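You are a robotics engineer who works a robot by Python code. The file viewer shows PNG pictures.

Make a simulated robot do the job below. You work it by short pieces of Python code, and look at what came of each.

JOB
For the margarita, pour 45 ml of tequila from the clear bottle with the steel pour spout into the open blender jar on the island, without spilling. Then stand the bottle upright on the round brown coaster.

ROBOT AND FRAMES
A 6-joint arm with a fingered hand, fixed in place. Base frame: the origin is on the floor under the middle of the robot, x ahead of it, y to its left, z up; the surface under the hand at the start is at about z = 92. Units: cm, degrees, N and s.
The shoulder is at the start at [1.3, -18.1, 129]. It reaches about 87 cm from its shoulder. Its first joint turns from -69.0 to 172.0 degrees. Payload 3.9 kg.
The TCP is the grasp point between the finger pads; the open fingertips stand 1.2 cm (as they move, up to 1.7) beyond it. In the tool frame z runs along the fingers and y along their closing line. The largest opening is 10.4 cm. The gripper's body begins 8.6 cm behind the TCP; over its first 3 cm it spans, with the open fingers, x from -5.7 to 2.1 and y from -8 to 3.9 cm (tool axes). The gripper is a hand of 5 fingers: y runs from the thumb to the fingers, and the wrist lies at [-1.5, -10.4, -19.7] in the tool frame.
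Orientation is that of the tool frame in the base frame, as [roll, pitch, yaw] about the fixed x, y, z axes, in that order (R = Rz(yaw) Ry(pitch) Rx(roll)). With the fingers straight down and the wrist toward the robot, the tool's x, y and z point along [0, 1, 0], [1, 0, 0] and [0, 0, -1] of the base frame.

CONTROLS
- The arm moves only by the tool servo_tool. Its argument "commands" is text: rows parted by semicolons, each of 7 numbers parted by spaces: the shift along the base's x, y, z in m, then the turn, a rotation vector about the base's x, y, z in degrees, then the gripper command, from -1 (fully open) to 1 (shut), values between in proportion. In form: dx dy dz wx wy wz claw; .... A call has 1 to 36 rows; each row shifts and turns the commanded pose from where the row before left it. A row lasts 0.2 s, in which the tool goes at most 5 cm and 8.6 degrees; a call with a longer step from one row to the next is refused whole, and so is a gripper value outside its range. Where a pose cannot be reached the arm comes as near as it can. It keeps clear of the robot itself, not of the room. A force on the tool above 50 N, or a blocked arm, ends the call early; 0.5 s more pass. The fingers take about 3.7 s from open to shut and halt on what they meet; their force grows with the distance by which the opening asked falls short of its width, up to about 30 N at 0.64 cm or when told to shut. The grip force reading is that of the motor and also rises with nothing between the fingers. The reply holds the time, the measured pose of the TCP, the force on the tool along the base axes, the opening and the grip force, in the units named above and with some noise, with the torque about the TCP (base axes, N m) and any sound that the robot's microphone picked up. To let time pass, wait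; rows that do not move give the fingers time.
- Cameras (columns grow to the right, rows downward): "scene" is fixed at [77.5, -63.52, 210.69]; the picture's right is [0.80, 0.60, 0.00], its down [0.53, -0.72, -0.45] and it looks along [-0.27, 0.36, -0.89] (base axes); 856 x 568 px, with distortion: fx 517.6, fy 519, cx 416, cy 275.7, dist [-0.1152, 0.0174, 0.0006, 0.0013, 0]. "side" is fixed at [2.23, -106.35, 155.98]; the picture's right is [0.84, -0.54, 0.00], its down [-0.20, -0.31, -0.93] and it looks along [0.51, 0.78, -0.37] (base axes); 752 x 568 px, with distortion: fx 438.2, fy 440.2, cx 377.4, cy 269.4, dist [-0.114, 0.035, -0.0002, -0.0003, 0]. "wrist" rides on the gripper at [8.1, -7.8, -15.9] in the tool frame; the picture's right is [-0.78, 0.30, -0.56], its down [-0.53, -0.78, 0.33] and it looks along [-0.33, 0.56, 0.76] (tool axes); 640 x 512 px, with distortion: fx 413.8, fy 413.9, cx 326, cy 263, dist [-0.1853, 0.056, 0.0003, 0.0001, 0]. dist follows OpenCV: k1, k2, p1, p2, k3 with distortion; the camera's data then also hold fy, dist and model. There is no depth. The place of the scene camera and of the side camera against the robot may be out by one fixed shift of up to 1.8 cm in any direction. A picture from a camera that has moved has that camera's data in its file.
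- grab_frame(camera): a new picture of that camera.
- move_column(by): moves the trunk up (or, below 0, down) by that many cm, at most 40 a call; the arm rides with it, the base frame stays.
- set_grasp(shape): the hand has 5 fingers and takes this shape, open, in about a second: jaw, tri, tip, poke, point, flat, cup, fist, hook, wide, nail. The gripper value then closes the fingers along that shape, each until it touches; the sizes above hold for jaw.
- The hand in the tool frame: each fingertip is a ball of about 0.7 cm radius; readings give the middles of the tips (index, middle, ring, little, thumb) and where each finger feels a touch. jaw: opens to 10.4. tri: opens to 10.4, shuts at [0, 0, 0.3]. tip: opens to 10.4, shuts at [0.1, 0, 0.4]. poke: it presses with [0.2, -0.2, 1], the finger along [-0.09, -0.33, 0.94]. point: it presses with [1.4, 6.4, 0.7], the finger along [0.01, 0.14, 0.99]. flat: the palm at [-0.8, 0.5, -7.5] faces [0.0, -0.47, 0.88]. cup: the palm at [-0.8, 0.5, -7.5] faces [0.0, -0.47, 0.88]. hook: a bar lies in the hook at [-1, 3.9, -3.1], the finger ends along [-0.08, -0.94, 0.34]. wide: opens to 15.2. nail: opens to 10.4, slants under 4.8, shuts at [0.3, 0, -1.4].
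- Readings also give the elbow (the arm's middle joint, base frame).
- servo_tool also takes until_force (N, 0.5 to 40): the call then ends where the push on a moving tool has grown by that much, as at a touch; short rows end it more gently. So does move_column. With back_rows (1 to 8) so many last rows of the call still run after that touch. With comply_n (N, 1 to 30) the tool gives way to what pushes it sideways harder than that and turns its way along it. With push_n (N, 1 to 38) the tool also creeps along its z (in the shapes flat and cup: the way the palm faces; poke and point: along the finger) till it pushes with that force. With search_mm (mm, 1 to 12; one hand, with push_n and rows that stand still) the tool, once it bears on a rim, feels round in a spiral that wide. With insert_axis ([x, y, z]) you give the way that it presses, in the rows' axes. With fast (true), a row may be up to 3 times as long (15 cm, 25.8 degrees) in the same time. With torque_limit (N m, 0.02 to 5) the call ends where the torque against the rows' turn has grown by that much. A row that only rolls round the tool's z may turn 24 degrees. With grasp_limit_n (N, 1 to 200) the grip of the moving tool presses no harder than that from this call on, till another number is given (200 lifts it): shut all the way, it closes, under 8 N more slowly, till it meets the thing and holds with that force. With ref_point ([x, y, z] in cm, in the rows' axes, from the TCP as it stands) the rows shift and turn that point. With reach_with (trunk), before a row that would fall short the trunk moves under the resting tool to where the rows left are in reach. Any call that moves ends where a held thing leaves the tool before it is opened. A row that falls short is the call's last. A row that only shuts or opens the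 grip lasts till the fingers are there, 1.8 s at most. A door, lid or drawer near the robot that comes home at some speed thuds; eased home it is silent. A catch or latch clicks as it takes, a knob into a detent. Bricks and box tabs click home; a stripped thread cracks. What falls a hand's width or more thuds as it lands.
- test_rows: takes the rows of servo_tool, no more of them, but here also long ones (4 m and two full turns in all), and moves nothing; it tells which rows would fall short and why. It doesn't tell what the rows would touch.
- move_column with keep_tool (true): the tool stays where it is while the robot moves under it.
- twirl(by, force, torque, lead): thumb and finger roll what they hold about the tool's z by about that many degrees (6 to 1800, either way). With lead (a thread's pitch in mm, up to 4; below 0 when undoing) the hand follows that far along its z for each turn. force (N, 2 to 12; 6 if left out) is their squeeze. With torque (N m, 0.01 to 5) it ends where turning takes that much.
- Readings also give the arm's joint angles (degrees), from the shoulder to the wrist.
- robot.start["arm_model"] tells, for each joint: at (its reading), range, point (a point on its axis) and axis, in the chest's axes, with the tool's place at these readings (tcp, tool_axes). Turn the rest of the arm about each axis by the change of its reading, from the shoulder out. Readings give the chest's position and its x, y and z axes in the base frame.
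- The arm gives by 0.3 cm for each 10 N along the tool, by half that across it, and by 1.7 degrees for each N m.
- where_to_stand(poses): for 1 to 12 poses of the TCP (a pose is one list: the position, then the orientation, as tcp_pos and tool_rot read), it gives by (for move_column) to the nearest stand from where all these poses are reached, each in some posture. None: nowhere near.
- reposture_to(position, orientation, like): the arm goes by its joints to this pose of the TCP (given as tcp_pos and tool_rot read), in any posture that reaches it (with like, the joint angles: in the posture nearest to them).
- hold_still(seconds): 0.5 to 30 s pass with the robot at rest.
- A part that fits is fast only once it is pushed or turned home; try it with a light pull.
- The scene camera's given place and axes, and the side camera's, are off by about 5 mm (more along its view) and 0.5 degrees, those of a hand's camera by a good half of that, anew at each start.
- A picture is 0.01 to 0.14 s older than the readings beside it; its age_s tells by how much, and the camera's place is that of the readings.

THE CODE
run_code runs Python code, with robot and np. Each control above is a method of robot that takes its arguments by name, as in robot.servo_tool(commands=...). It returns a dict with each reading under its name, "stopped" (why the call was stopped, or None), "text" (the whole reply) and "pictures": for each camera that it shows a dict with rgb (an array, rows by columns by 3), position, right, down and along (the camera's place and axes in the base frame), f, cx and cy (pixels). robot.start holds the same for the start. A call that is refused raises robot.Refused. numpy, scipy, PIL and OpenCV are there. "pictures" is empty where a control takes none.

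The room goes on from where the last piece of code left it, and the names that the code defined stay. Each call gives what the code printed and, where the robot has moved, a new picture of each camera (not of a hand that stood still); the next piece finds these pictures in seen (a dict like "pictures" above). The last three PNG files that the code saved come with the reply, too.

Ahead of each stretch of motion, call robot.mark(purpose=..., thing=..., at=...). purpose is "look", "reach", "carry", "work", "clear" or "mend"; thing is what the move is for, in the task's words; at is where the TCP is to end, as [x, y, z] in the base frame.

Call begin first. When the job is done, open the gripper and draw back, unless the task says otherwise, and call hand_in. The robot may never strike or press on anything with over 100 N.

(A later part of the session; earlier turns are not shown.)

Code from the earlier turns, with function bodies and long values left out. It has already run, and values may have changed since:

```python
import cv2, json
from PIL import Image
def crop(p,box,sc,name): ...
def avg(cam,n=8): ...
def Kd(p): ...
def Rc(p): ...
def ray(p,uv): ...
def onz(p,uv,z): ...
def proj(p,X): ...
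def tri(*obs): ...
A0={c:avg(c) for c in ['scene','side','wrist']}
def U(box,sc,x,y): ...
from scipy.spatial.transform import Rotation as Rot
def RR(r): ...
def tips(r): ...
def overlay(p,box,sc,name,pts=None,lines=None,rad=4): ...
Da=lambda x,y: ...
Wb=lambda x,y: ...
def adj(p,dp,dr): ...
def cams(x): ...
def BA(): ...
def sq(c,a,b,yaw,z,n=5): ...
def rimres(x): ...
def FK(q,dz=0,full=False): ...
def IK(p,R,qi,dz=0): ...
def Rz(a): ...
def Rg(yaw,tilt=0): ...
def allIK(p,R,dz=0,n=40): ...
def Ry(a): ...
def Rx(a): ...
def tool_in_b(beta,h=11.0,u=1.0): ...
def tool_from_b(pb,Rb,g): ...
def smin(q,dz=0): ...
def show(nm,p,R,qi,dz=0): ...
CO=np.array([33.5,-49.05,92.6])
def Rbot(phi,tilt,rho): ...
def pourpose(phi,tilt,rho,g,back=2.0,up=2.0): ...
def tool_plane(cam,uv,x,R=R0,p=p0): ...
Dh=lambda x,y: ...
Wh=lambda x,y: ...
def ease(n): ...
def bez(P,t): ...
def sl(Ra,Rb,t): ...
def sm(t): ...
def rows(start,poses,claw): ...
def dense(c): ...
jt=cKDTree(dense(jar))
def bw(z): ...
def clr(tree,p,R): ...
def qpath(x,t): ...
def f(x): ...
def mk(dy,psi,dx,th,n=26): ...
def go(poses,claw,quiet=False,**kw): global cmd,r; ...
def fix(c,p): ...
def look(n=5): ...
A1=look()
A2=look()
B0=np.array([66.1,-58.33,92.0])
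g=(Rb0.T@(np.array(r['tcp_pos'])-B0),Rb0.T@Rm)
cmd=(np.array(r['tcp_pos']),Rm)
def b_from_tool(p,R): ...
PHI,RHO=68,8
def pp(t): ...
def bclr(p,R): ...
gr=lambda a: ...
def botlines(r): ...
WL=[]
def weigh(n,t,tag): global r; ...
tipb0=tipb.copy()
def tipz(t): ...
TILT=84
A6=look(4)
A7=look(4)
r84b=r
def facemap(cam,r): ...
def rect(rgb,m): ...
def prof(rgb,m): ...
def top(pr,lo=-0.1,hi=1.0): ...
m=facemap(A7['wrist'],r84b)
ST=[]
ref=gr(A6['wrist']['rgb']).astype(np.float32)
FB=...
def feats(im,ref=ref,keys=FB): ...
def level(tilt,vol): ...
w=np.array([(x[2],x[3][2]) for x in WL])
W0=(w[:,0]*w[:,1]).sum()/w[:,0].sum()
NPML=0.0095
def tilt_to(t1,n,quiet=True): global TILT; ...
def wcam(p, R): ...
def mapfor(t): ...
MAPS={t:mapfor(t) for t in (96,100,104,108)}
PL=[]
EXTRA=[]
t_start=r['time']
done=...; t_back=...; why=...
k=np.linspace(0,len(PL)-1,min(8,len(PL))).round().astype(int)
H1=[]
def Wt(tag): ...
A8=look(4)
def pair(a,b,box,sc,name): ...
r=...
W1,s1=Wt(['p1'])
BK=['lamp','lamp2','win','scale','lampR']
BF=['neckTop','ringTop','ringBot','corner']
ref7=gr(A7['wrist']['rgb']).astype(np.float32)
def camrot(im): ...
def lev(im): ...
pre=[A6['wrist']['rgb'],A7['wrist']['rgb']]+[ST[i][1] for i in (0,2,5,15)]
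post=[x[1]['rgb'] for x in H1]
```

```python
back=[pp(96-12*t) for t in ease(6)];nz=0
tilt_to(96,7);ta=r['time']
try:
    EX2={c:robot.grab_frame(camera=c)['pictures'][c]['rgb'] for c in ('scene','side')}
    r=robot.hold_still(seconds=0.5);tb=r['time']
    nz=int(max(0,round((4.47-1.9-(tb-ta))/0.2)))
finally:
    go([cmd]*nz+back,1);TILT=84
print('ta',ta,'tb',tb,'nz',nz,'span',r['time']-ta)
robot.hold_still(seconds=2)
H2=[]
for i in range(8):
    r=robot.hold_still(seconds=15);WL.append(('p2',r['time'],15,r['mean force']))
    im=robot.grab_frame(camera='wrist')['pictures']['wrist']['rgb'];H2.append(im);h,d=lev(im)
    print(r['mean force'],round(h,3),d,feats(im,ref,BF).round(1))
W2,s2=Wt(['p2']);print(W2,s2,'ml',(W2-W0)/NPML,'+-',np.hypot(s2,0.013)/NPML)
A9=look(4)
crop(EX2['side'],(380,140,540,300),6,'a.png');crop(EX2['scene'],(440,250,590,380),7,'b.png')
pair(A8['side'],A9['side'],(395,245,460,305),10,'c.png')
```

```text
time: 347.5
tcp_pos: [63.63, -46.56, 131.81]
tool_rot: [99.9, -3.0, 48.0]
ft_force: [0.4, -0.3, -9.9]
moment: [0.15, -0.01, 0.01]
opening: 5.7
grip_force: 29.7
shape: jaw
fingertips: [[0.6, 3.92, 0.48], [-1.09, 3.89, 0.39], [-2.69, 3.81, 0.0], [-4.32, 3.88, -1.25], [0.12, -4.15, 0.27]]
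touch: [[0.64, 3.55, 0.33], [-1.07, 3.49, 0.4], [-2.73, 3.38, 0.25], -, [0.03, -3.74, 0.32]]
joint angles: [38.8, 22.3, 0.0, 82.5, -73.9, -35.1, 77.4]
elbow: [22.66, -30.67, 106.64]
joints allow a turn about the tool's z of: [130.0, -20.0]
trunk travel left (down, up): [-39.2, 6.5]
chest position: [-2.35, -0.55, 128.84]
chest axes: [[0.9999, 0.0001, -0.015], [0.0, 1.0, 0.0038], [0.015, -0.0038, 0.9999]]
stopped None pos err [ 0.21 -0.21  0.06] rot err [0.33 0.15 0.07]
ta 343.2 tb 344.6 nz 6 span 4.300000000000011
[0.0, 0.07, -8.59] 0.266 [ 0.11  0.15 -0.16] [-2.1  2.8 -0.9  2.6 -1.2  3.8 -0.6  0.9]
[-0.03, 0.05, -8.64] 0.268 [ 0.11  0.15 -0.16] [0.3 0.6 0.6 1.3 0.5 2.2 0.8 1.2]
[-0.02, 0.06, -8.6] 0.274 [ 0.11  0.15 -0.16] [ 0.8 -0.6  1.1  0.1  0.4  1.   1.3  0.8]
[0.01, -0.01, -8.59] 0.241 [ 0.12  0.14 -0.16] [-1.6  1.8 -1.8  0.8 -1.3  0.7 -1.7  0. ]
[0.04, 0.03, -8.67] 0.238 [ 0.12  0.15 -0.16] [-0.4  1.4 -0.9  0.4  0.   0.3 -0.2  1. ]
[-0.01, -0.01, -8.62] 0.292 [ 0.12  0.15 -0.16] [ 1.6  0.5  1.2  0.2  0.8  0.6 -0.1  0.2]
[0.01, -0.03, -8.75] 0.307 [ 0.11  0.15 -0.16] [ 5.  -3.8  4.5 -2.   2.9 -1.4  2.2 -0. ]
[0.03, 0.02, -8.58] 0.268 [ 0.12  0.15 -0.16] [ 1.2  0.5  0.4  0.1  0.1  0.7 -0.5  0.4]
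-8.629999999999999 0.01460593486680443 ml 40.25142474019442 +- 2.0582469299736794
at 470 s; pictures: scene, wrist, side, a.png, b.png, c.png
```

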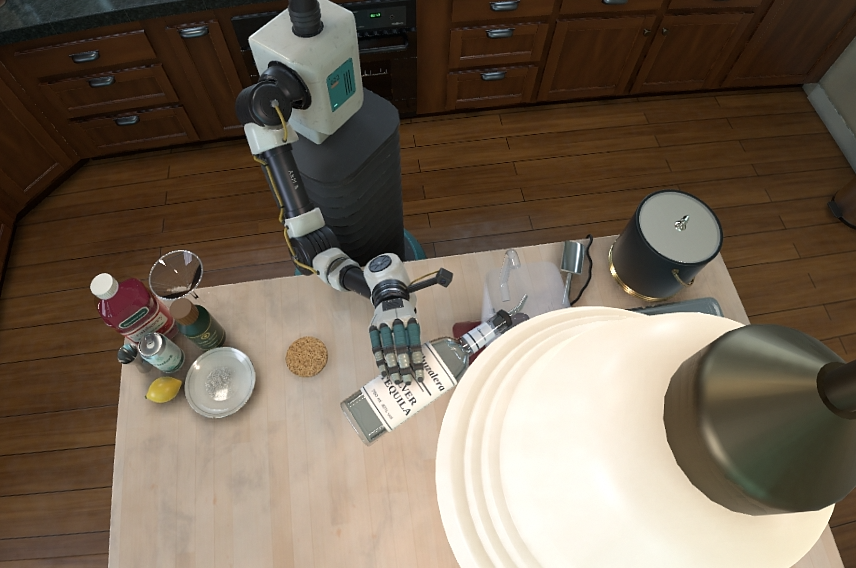

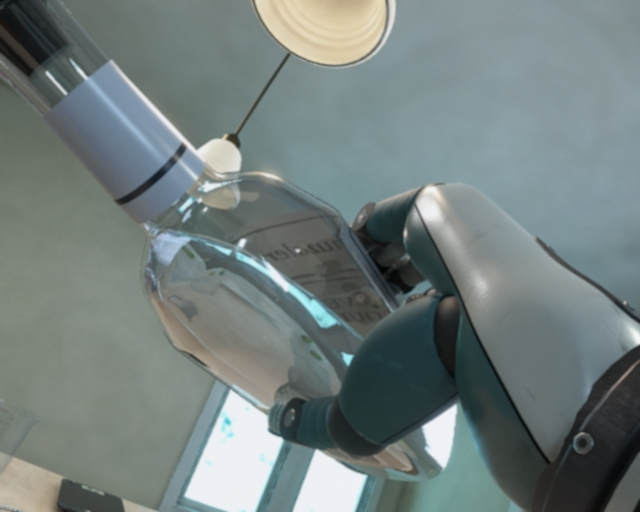

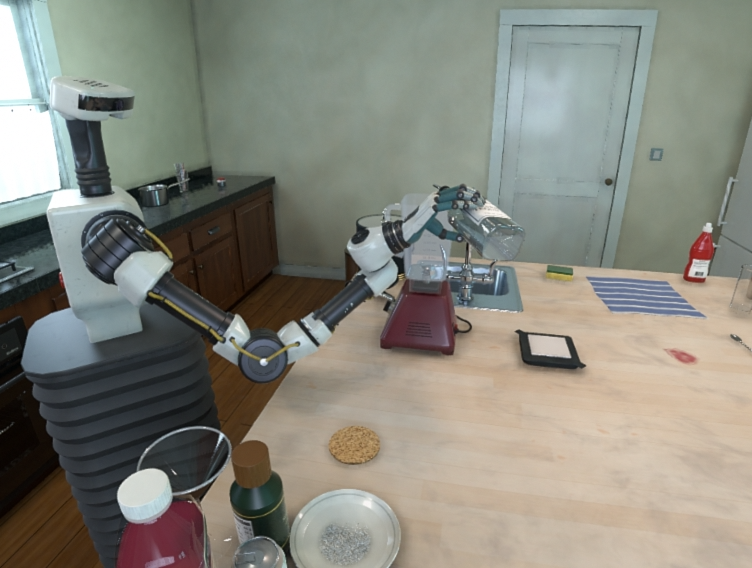

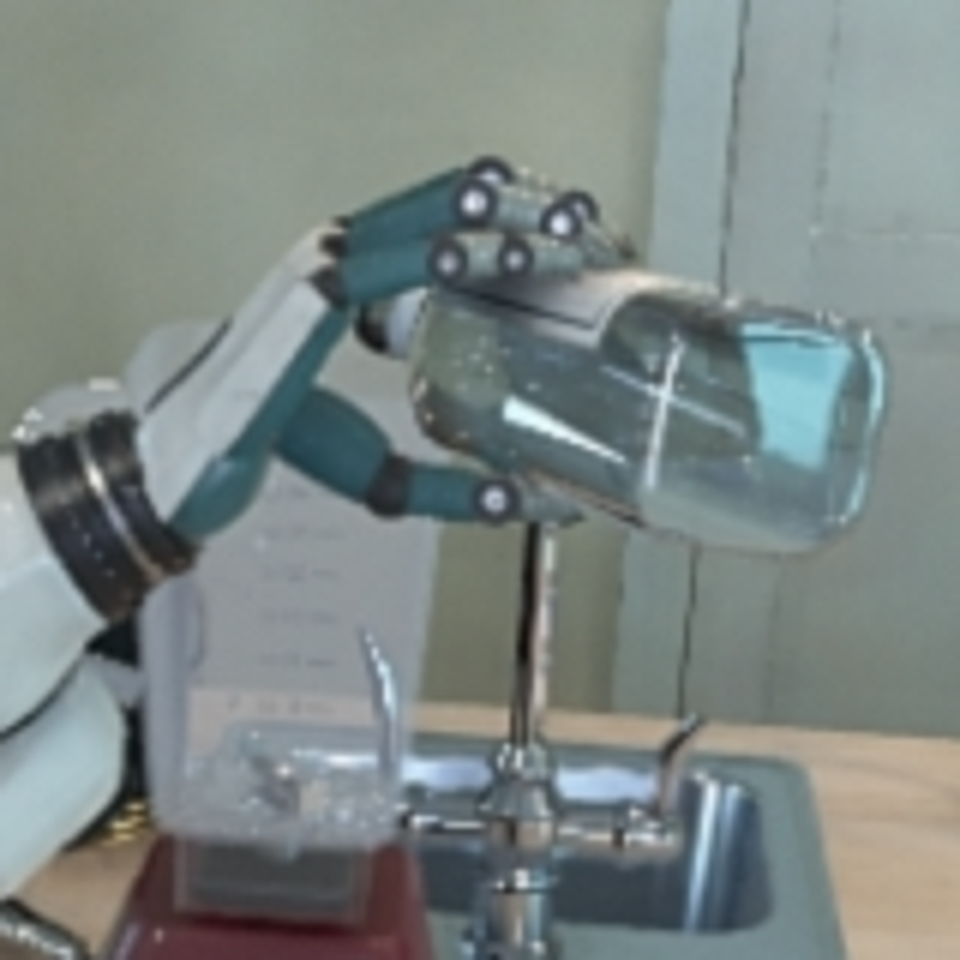

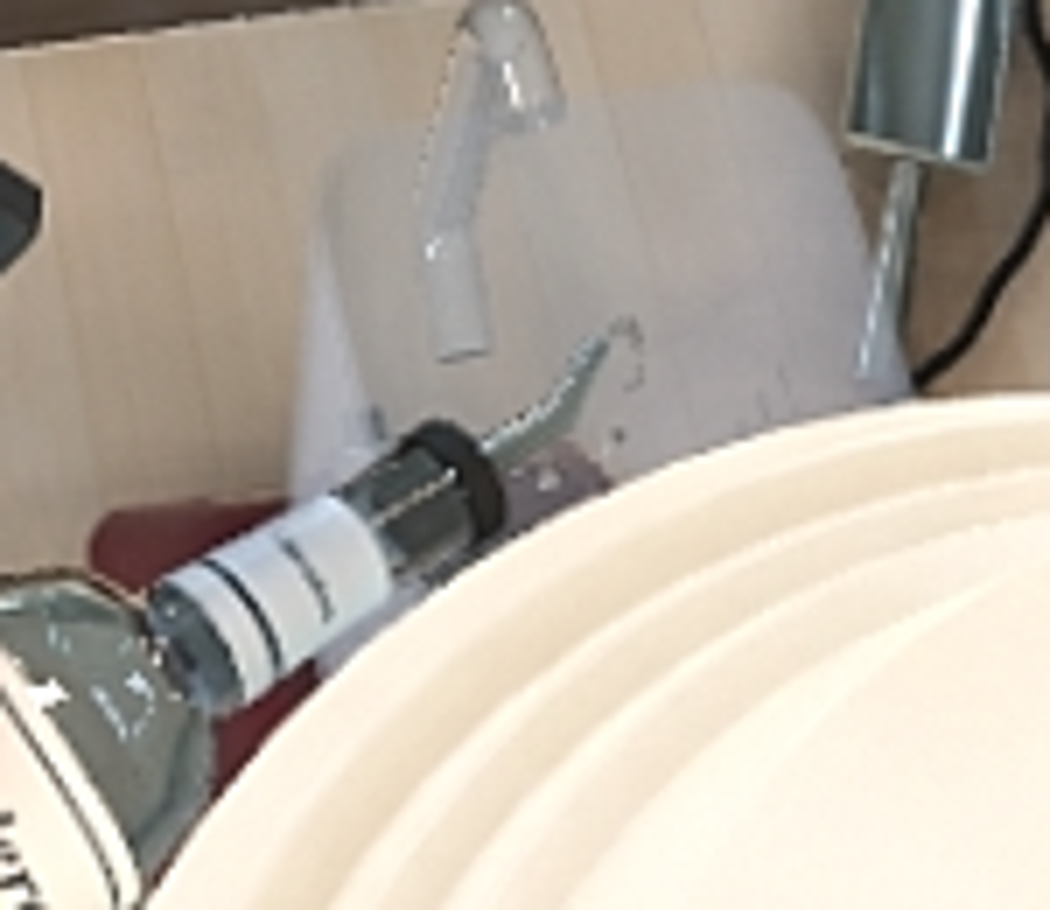

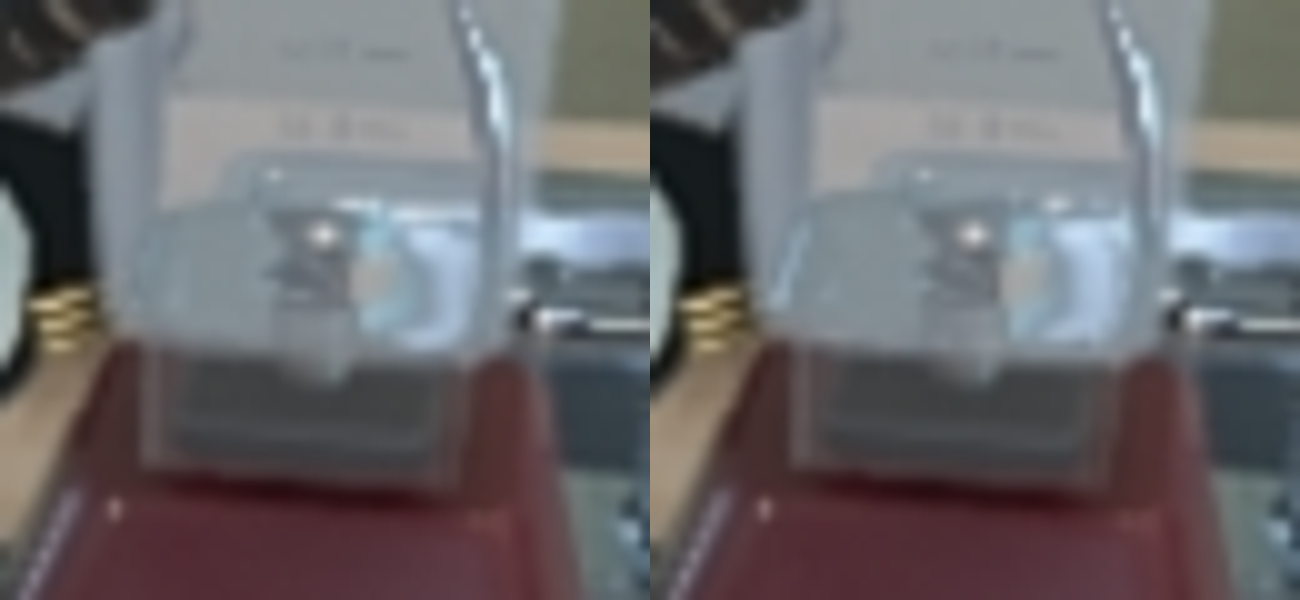

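```python
for i in range(10):
    r=robot.hold_still(seconds=12);WL.append(('p2',r['time'],12,r['mean force']))
    im=robot.grab_frame(camera='wrist')['pictures']['wrist']['rgb'];H2.append(im);h,d=lev(im)
    print(r['mean force'],round(h,3),feats(im,ref,BF).round(1))
W2,s2=Wt(['p2']);print(W2,s2,'dN',W2-W0,'ml',(W2-W0)/0.00932,'+-',np.hypot(s2,0.013)/NPML)
# level against wobble of the bottle in the fingers
Xs=[];Ys=[]
for gi,L_ in enumerate((pre,post,H2)):
    for im in L_: Xs.append(np.r_[np.eye(3)[gi],feats(im,ref,BF)]);Ys.append(lev(im)[0])
Xs=np.array(Xs);Ys=np.array(Ys)
for lam in (0.3,1,3):
    b=np.linalg.solve(Xs.T@Xs+np.diag([0]*3+[lam]*8),Xs.T@Ys);print(lam,np.round(b[:3],3).tolist(),'ml',(b[0]-b[1:3])*127.3,'res',np.std(Xs@b-Ys).round(3))
print(r['fingertips'],r['grip_force'])
```

```text
[-0.02, 0.06, -8.6] 0.299 [ 5.  -2.8  4.5 -1.5  3.2 -1.1  2.8  1. ]
[-0.01, -0.02, -8.67] 0.269 [ 0.5  0.3  0.3 -0.2  0.4  0.2 -0.1  0.2]
[0.09, 0.07, -8.61] 0.253 [-0.1  0.3 -0.   0.4 -0.2  0.8  0.7  1. ]
[0.07, 0.06, -8.57] 0.272 [ 5.1 -3.1  3.7 -2.   3.3 -2.6  1.5  0.4]
[0.09, 0.02, -8.6] 0.297 [ 4.3 -2.1  3.7 -0.6  2.6 -0.5  2.3  0.8]
[0.01, 0.11, -8.62] 0.301 [ 7.6 -3.6  6.2 -2.   5.  -2.   3.4  0.8]
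[0.05, -0.04, -8.61] 0.258 [ 2.8 -2.   2.  -1.3  0.9 -1.4  0.4 -0.1]
[0.04, 0.05, -8.67] 0.252 [ 3.1 -1.8  3.  -0.4  1.8 -0.2  1.5  0.7]
[-0.07, 0.04, -8.59] 0.283 [ 3.9 -2.5  3.6 -0.8  3.  -0.9  2.2  0.9]
[-0.02, 0.03, -8.65] 0.291 [ 5.8 -2.9  4.8 -1.4  3.9 -1.8  2.8  1.1]
-8.624500000000001 0.010327955589886445 dN 0.38788853503184484 ml 41.61894152702198 +- 1.7477065832157574
0.3 [0.634, 0.453, 0.261] ml [23.03 47.49] res 0.008
1 [0.629, 0.446, 0.257] ml [23.19 47.29] res 0.009
3 [0.624, 0.442, 0.255] ml [23.2  46.97] res 0.01
[[0.6, 3.84, 0.37], [-1.08, 4.0, 0.4], [-2.69, 3.82, -0.07], [-4.32, 3.88, -1.25], [-0.03, -4.21, 0.21]] 29.5
at 590 s; pictures: scene, wrist, side
```

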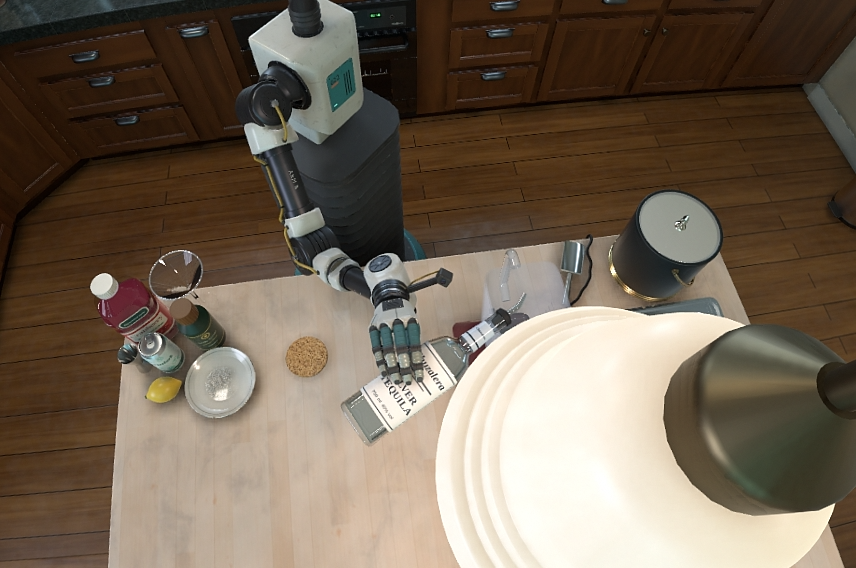

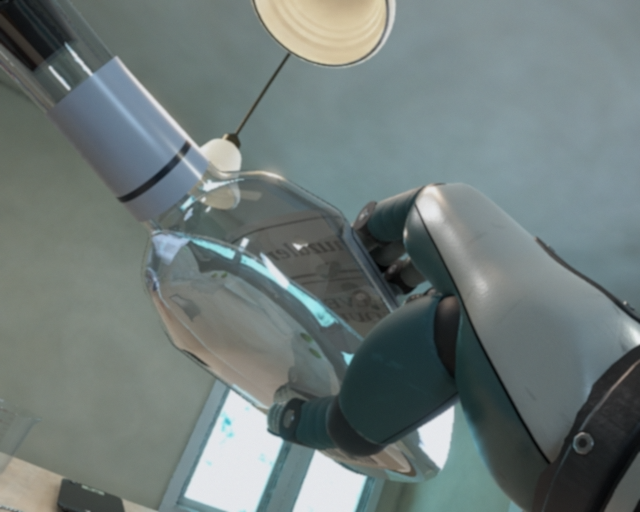

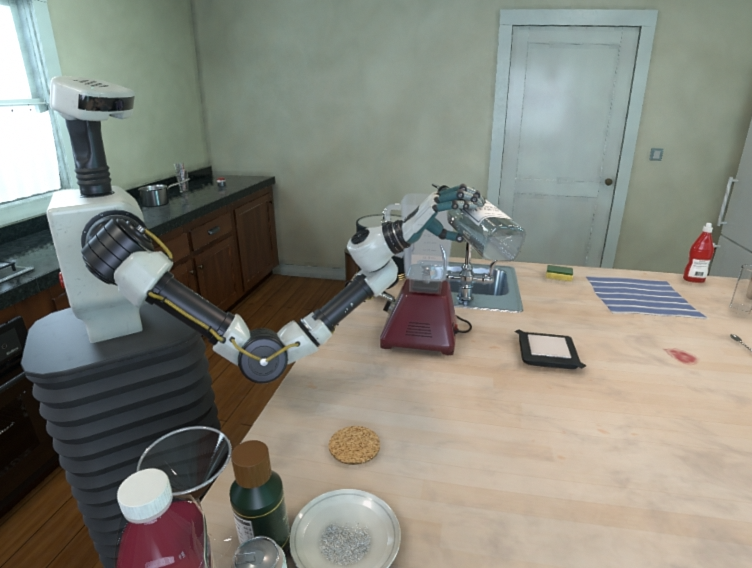

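```python
dash=[pp(84+12*t) for t in ease(5)]+[pp(96-12*t) for t in ease(5)]
go(dash,1,quiet=True);print(r['time'],r['stopped'])
robot.hold_still(seconds=1.5)
w3=weigh(3,20,'p3');W3,s3=Wt(['p3']);print('ml',(W3-W0)/0.00932,np.hypot(s3,0.013)/0.00932)
A10=look(4);im=A10['wrist']['rgb'];h=lev(im)[0];print(h,(b[0]-(h-feats(im,ref,BF)@b[3:]))*127.3)
tipb=tipb0
overlay(A10['side'],(380,140,540,290),6,'a.png',lines=botlines(r))
overlay(A10['scene'],(330,280,550,460),5,'b.png',lines=botlines(r))
YC=-42
pco,Rco=tool_from_b(CO,Rz(YC),g)
c0=cmd;pab=pco+[0,0,3.0]
home=[]
for t in ease(28):
    p=bez([c0[0],c0[0]+[-4,-7,-3],pab+[6,-2,14],pab],t)
    k=1-sm(0.08+0.92*min(1,t/0.8));k/=1-sm(0.08);ky=sm(t)
    Rb=Rz((PHI-90)+(YC-PHI+90)*ky)@Rx(-84*k)@Rz(RHO*(1-ky))
    home.append((p,Rb@g[1]))
q=np.array(r['joint angles'])
for i,(p,R) in enumerate(home+[(pco,Rco)]):
    pb,Rb=b_from_tool(p,R)
    if i%2 or i>26 or i<6: q=show('%s tilt %.0f b%.1f h%.1f'%(p.round(),np.degrees(np.arccos(min(1,Rb[2,2]))),bclr(p,R),clr(jt,p,R)),p,R,q)
print(robot.test_rows(commands=rows(cmd,home+[(pco,Rco)],1))['text'])
```

```text
591.9 None
p3 t 653.5 [-8.63 -8.68 -8.61] mean [-0.027, -0.053, -8.64] sd [0.015, 0.035, 0.036]
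ml 39.95585139826649 2.6186999296116564
0.2344473288770566 50.42879779502731
[ 63. -46. 132.] tilt 84 b0.9 h4.6 [ 39.  23.  81. -75. -35.  80.] e0.00 s-0.22 el [ 22. -31. 107.] wr [ 47. -33. 125.]
[ 63. -47. 132.] tilt 83 b1.0 h4.8 [ 39.  23.  81. -75. -35.  80.] e0.00 s-0.22 el [ 22. -31. 107.] wr [ 47. -33. 125.]
[ 63. -47. 131.] tilt 83 b1.1 h5.1 [ 38.  23.  82. -74. -36.  80.] e0.00 s-0.22 el [ 22. -31. 107.] wr [ 47. -33. 125.]
[ 63. -47. 131.] tilt 81 b1.4 h5.5 [ 38.  24.  82. -73. -36.  81.] e0.00 s-0.22 el [ 22. -31. 106.] wr [ 46. -34. 124.]
[ 62. -48. 131.] tilt 79 b1.8 h5.9 [ 37.  24.  83. -72. -38.  82.] e0.00 s-0.23 el [ 22. -32. 106.] wr [ 46. -34. 124.]
[ 62. -48. 131.] tilt 76 b2.5 h6.5 [ 36.  25.  84. -70. -40.  83.] e0.00 s-0.24 el [ 21. -32. 106.] wr [ 46. -34. 124.]
[ 60. -49. 130.] tilt 67 b5.2 h7.9 [ 34.  25.  87. -66. -47.  86.] e0.00 s-0.28 el [ 20. -32. 106.] wr [ 44. -34. 124.]
[ 57. -50. 128.] tilt 55 b9.5 h9.9 [ 32.  25.  93. -61. -57.  91.] e0.00 s-0.34 el [ 19. -32. 105.] wr [ 43. -33. 124.]
[ 53. -51. 126.] tilt 39 b15.0 h13.2 [ 29.  25.  99. -56. -69.  99.] e0.00 s-0.39 el [ 18. -32. 104.] wr [ 41. -32. 125.]
[ 49. -51. 124.] tilt 24 b21.1 h17.4 [ 26.  25. 106. -51. -83. 108.] e0.00 s-0.39 el [ 17. -32. 103.] wr [ 38. -31. 125.]
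[ 45. -51. 121.] tilt 10 b26.5 h21.9 [ 20.  27. 113. -46. -94. 119.] e0.00 s-0.34 el [ 14. -33. 102.] wr [ 35. -31. 124.]
[ 41. -50. 118.] tilt 2 b29.7 h25.7 [  13.   29.  120.  -44. -101.  130.] e0.00 s-0.28 el [ 10. -34. 101.] wr [ 32. -30. 123.]
[ 38. -50. 114.] tilt 0 b32.1 h28.3 [   6.   29.  123.  -44. -104.  137.] e0.00 s-0.26 el [  7. -34. 100.] wr [ 30. -29. 120.]
[ 36. -49. 112.] tilt 0 b33.7 h30.1 [  -1.   28.  124.  -47. -104.  142.] e0.00 s-0.27 el [  3. -34. 100.] wr [ 28. -29. 117.]
[ 34. -49. 109.] tilt 0 b34.8 h31.4 [  -6.   27.  124.  -49. -102.  146.] e0.00 s-0.28 el [  1. -33.  99.] wr [ 27. -28. 115.]
[ 33. -49. 108.] tilt 0 b35.3 h32.2 [  -8.   26.  124.  -50. -101.  148.] e0.00 s-0.29 el [ -1. -32.  99.] wr [ 26. -28. 113.]
[ 33. -48. 107.] tilt 0 b35.5 h32.5 [  -9.   25.  124.  -50. -100.  149.] e0.00 s-0.29 el [ -1. -32.  99.] wr [ 26. -28. 113.]
[ 33. -48. 104.] tilt 0 b35.8 h32.8 [-12.  23. 120. -52. -97. 153.] e0.00 s-0.33 el [ -2. -31.  98.] wr [ 26. -28. 110.]
every row is in reach
fingertips at the last pose, as now bent (base frame): [[31.0, -51.9, 104.7], [30.6, -51.5, 103.1], [30.0, -50.8, 101.7], [28.7, -49.7, 100.7], [36.2, -45.7, 104.2]]
at 653 s; pictures: scene, wrist, side, a.png, b.png
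```

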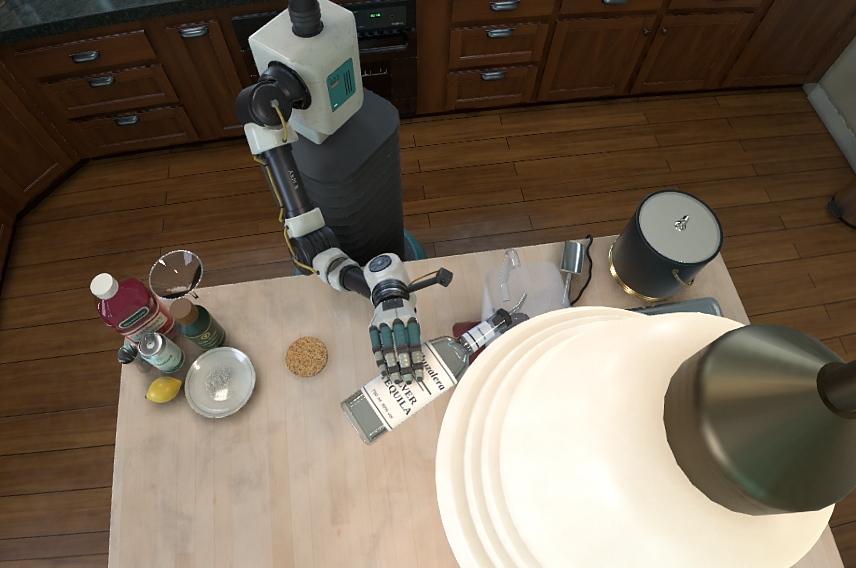

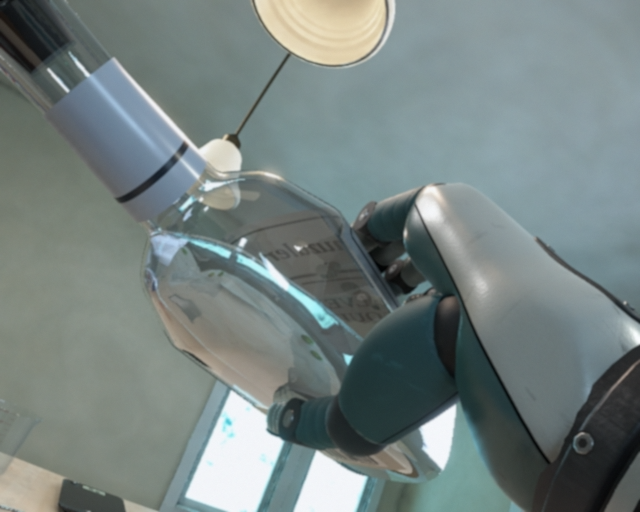

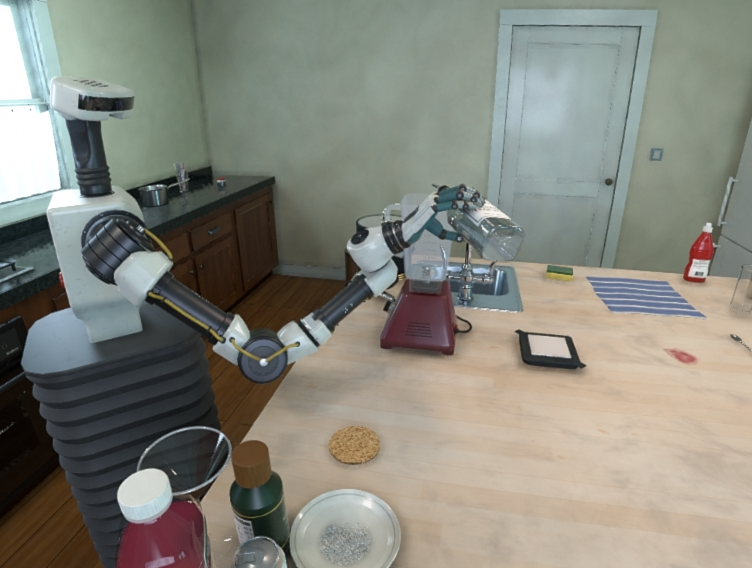

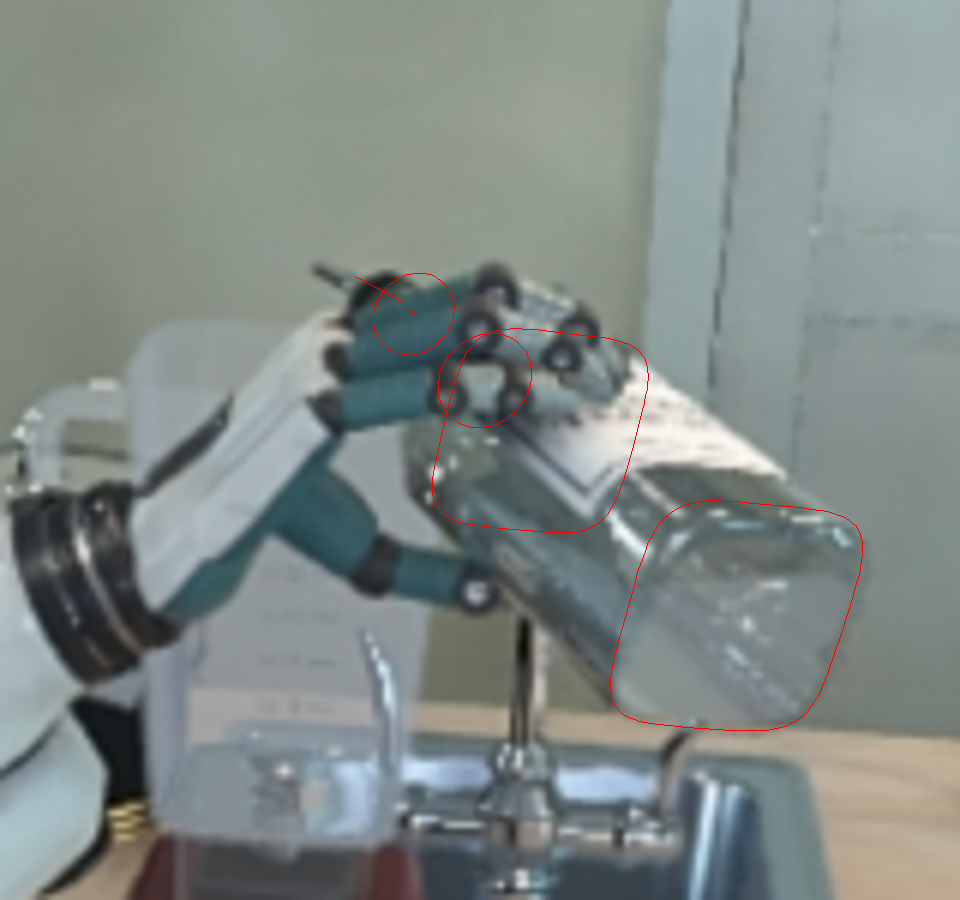

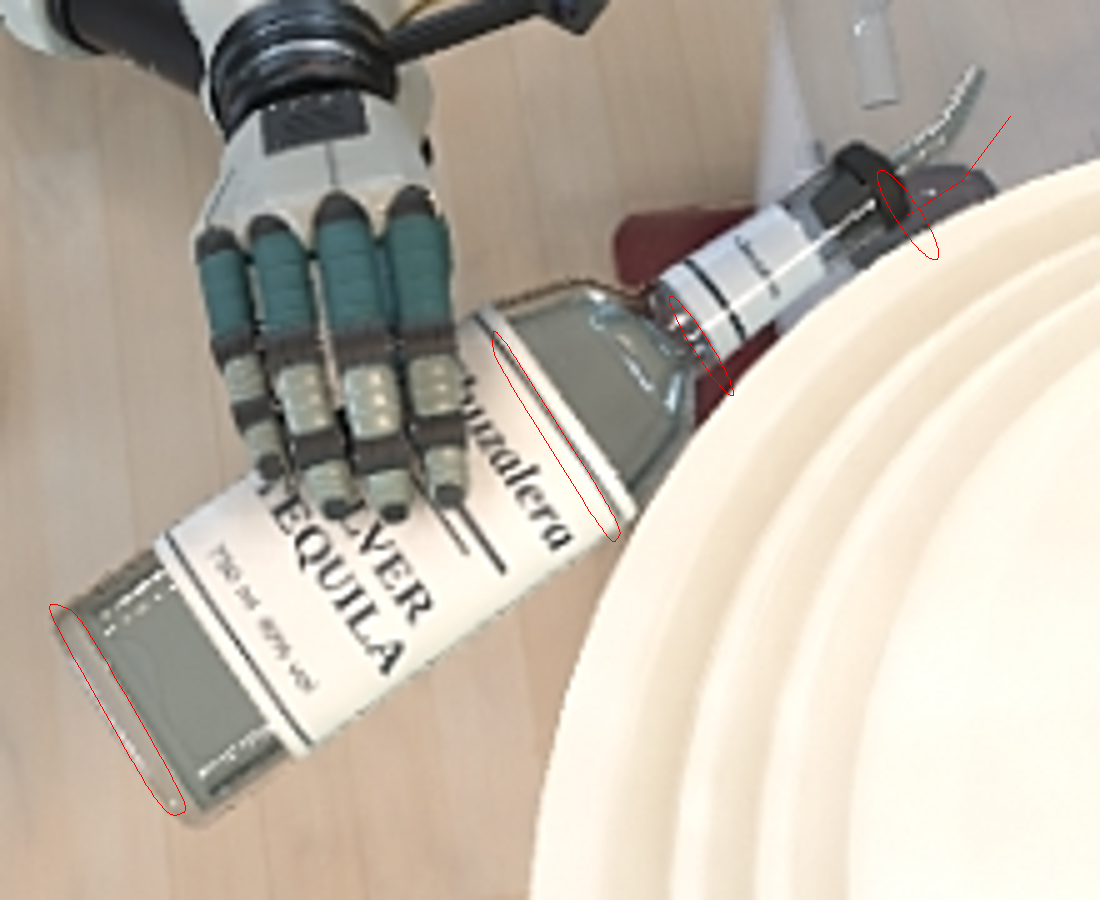

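```python
g_old=g
dR=Ry(2.6);piv=np.array([-0.4,0,11.2])
g=(piv+dR@(g_old[0]-piv),dR@g_old[1])
pco,Rco=tool_from_b(CO,Rz(YC),g)
c0=cmd;pab=pco+[0,0,3.0]
home=[]
for t in ease(28):
    p=bez([c0[0],c0[0]+[-4,-7,-1.5],pab+[6,-2,12],pab],t)
    k=1-sm(0.08+0.92*min(1,t/0.85));k/=1-sm(0.08);ky=sm(t)
    Rb=Rz((PHI-90)+(YC-PHI+90)*ky)@Rx(-84*k)@Rz(RHO*(1-ky))
    home.append((p,Rb@sl(g_old[1],g[1],t)))
tr=robot.test_rows(commands=rows(cmd,home+[(pco,Rco)],1))['text'];print(tr)
if tr.startswith('every row'):
    robot.mark(purpose='carry',thing='tequila bottle onto the round brown coaster',at=[round(float(v),1) for v in pco])
    go(home,1)
    r=robot.hold_still(seconds=1.5)
    A11=look(5);rA11=r
    CL=[sq(CO,5,5,0,92.55,2)]
    overlay(A11['side'],(290,250,440,480),4.5,'a.png',lines=botlines(r)+CL)
    overlay(A11['scene'],(225,260,365,400),7,'b.png',lines=botlines(r)+CL)
    overlay(A11['wrist'],(0,0,640,512),2,'c.png',lines=botlines(r)[:3]+CL)
```

```text
every row is in reach
fingertips at the last pose, as now bent (base frame): [[31.0, -51.9, 104.7], [30.6, -51.5, 103.2], [29.9, -50.7, 101.7], [28.6, -49.6, 100.8], [36.2, -45.8, 104.2]]
time: 659.4
tcp_pos: [32.95, -48.61, 107.38]
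tool_rot: [179.7, -67.4, -41.8]
ft_force: [0.4, -0.2, -9.2]
moment: [-0.02, 0.06, 0.02]
opening: 5.68
grip_force: 30.3
shape: jaw
fingertips: [[0.52, 4.12, 0.38], [-1.24, 4.06, 0.44], [-2.84, 4.03, -0.02], [-4.32, 3.88, -1.25], [0.03, -3.85, 0.24]]
touch: [[0.56, 3.68, 0.41], [-1.18, 3.71, 0.27], [-2.7, 3.58, 0.22], -, [-0.03, -3.47, 0.31]]
joint angles: [-8.2, 25.2, 0.0, 125.4, -48.9, -102.8, 145.4]
elbow: [-0.72, -32.29, 98.9]
joints allow a turn about the tool's z of: [20.0, -80.0]
trunk travel left (down, up): [-39.2, 6.5]
chest position: [-2.69, -0.42, 128.75]
chest axes: [[0.9999, 0.0, -0.0127], [0.0, 1.0, 0.0038], [0.0127, -0.0038, 0.9999]]
stopped None pos err [-0.2  -0.1   0.16] rot err [-0.23 -0.12 -0.08]
at 661 s; pictures: scene, wrist, side, a.png, b.png, c.png
```

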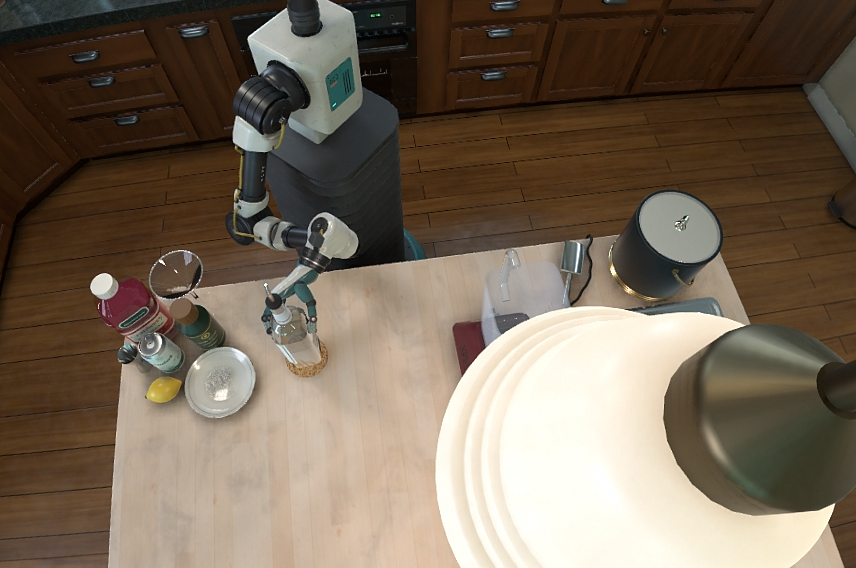

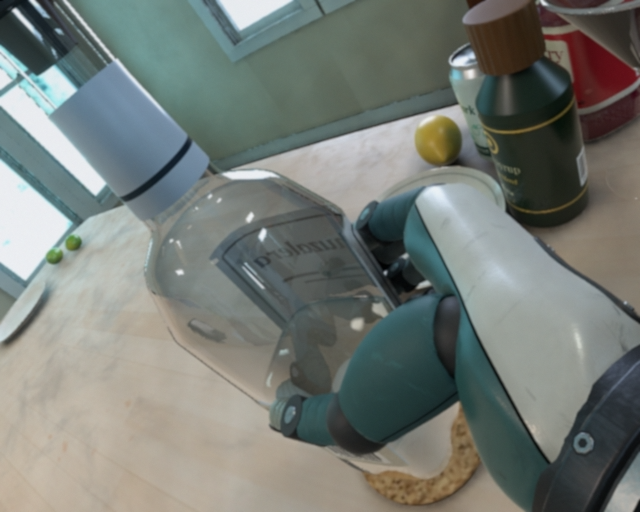

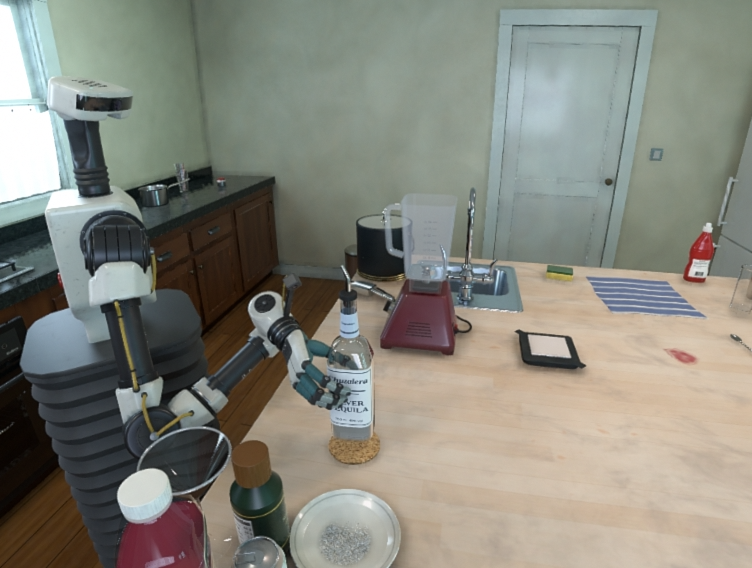

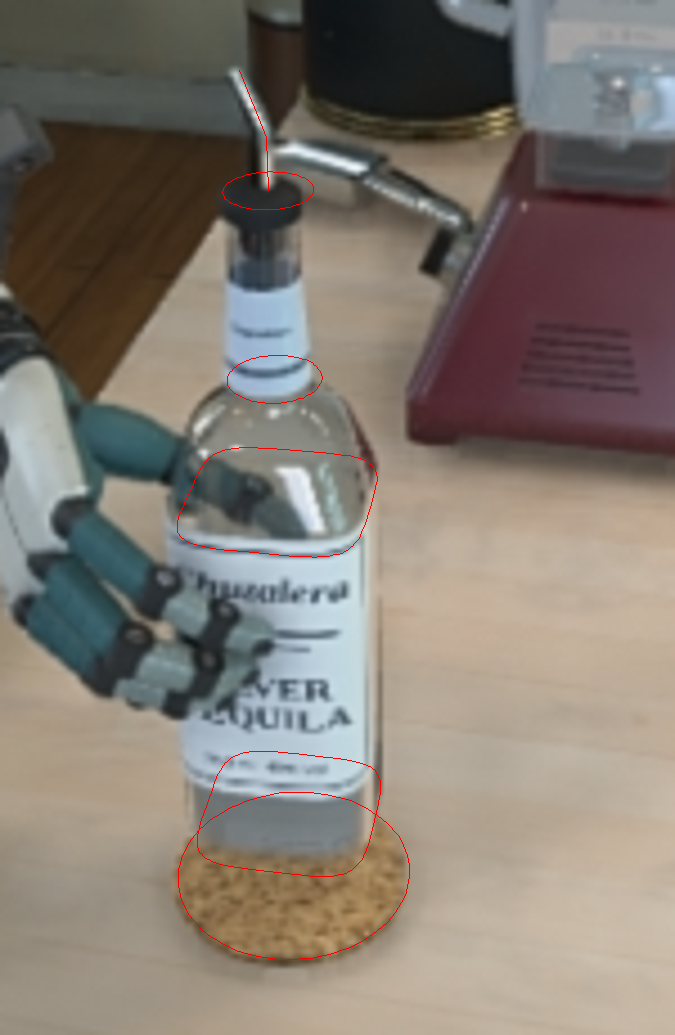

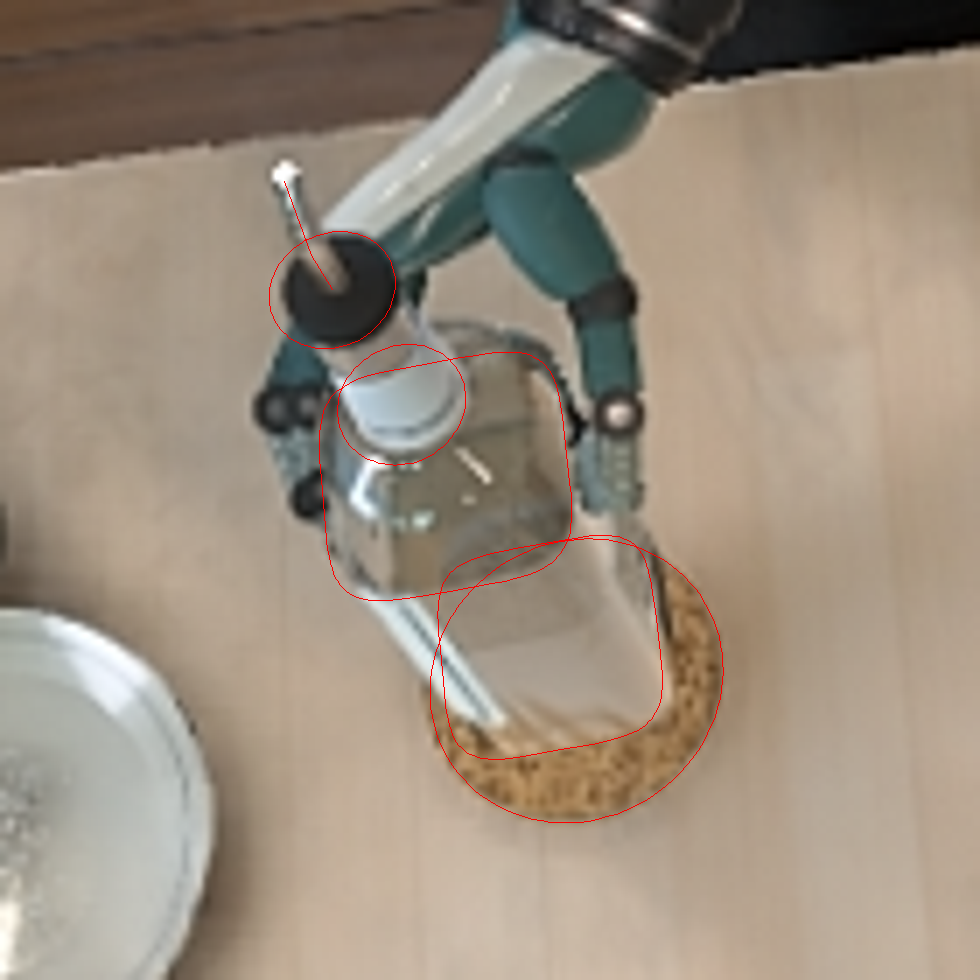

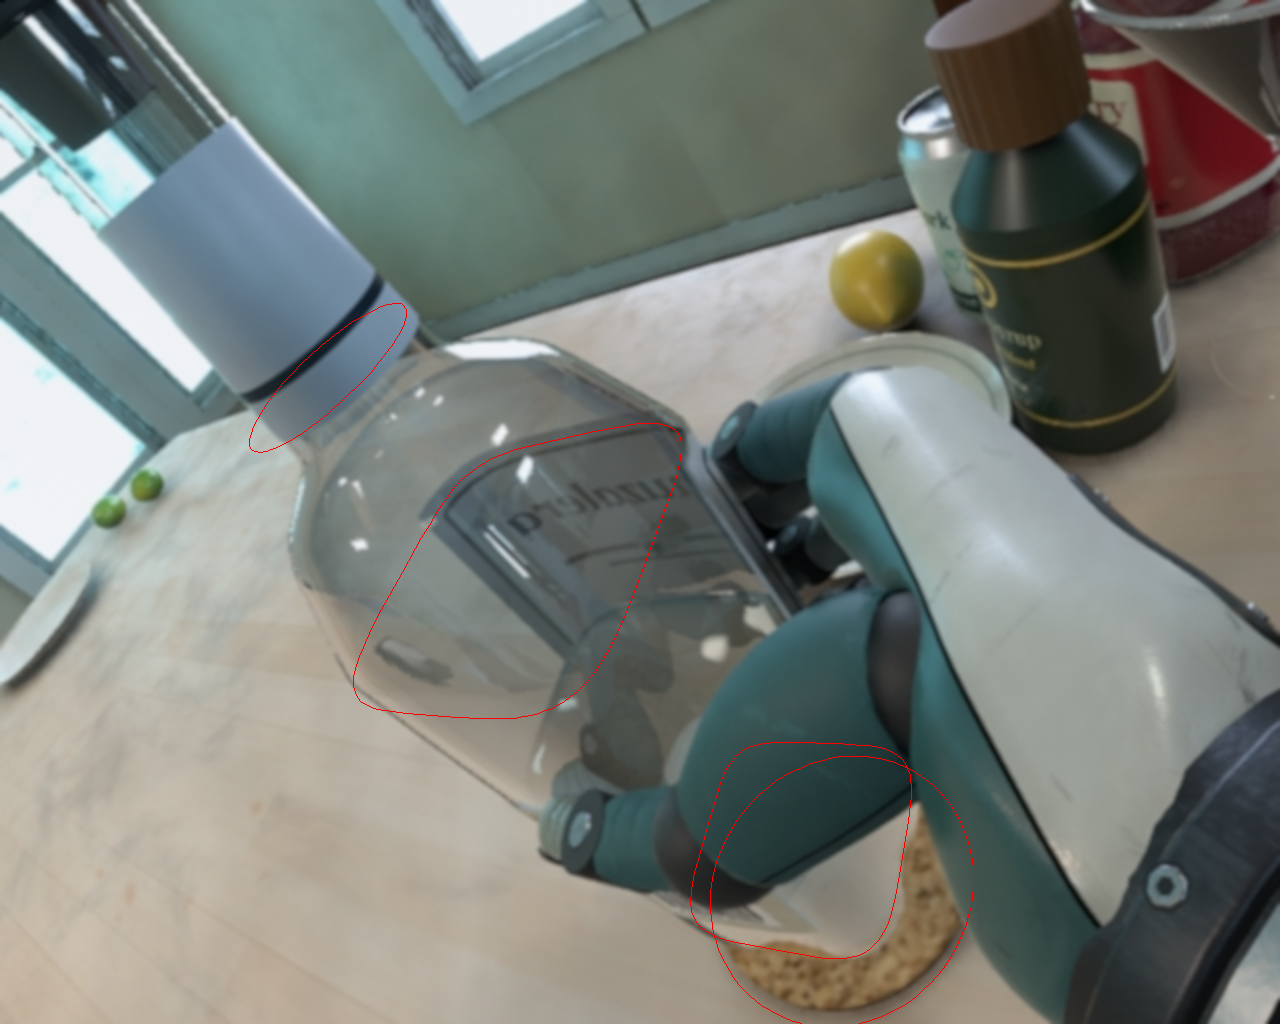

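```python
def face_y(cam,pb,Rb,y=-3.35):
    Xg,Zg=np.meshgrid(np.arange(-3.3,3.3,0.0125),np.arange(17.5,7.5,-0.01))
    Pw=np.stack([Xg,y*np.clip(1-(abs(Xg)/3.35)**4.5,0,1)**(1/4.5),Zg],-1).reshape(-1,3)@Rb.T+pb
    mm=proj(cam,Pw).reshape(*Xg.shape,2).astype(np.float32)
    im=np.clip((rect(cam['rgb'],mm).astype(float)-45)*2.8,0,255).astype(np.uint8)
    for z in range(8,18): cv2.line(im,(0,int((17.5-z)*100)),(15,int((17.5-z)*100)),(255,0,0),1);cv2.putText(im,str(z),(17,int((17.5-z)*100)+5),0,0.5,(255,0,0))
    return im
pb,Rb=b_from_tool(np.array(rA11['tcp_pos']),RR(rA11))
Image.fromarray(np.hstack([face_y(A1['wrist'],B0,Rz(7)),face_y(A2['wrist'],B0,Rz(7)),face_y(A11['wrist'],pb,Rb)])).save('a.png')
pair(A0['side'],A11['side'],(350,170,530,380),3.6,'b.png')
pair(A0['side'],A11['side'],(395,225,460,305),10,'c.png')
w4=weigh(3,20,'p3');W3,s3=Wt(['p3']);print('ml',(W3-W0)/0.00932,np.hypot(s3,0.013)/0.00932)
```

```text
p3 t 720.9 [-8.62 -8.55 -8.63] mean [-0.033, 0.0, -8.6] sd [0.006, 0.03, 0.044]
ml 42.10177414504775 2.0979984801233855
at 721 s; pictures: scene, wrist, side, a.png, b.png, c.png
```

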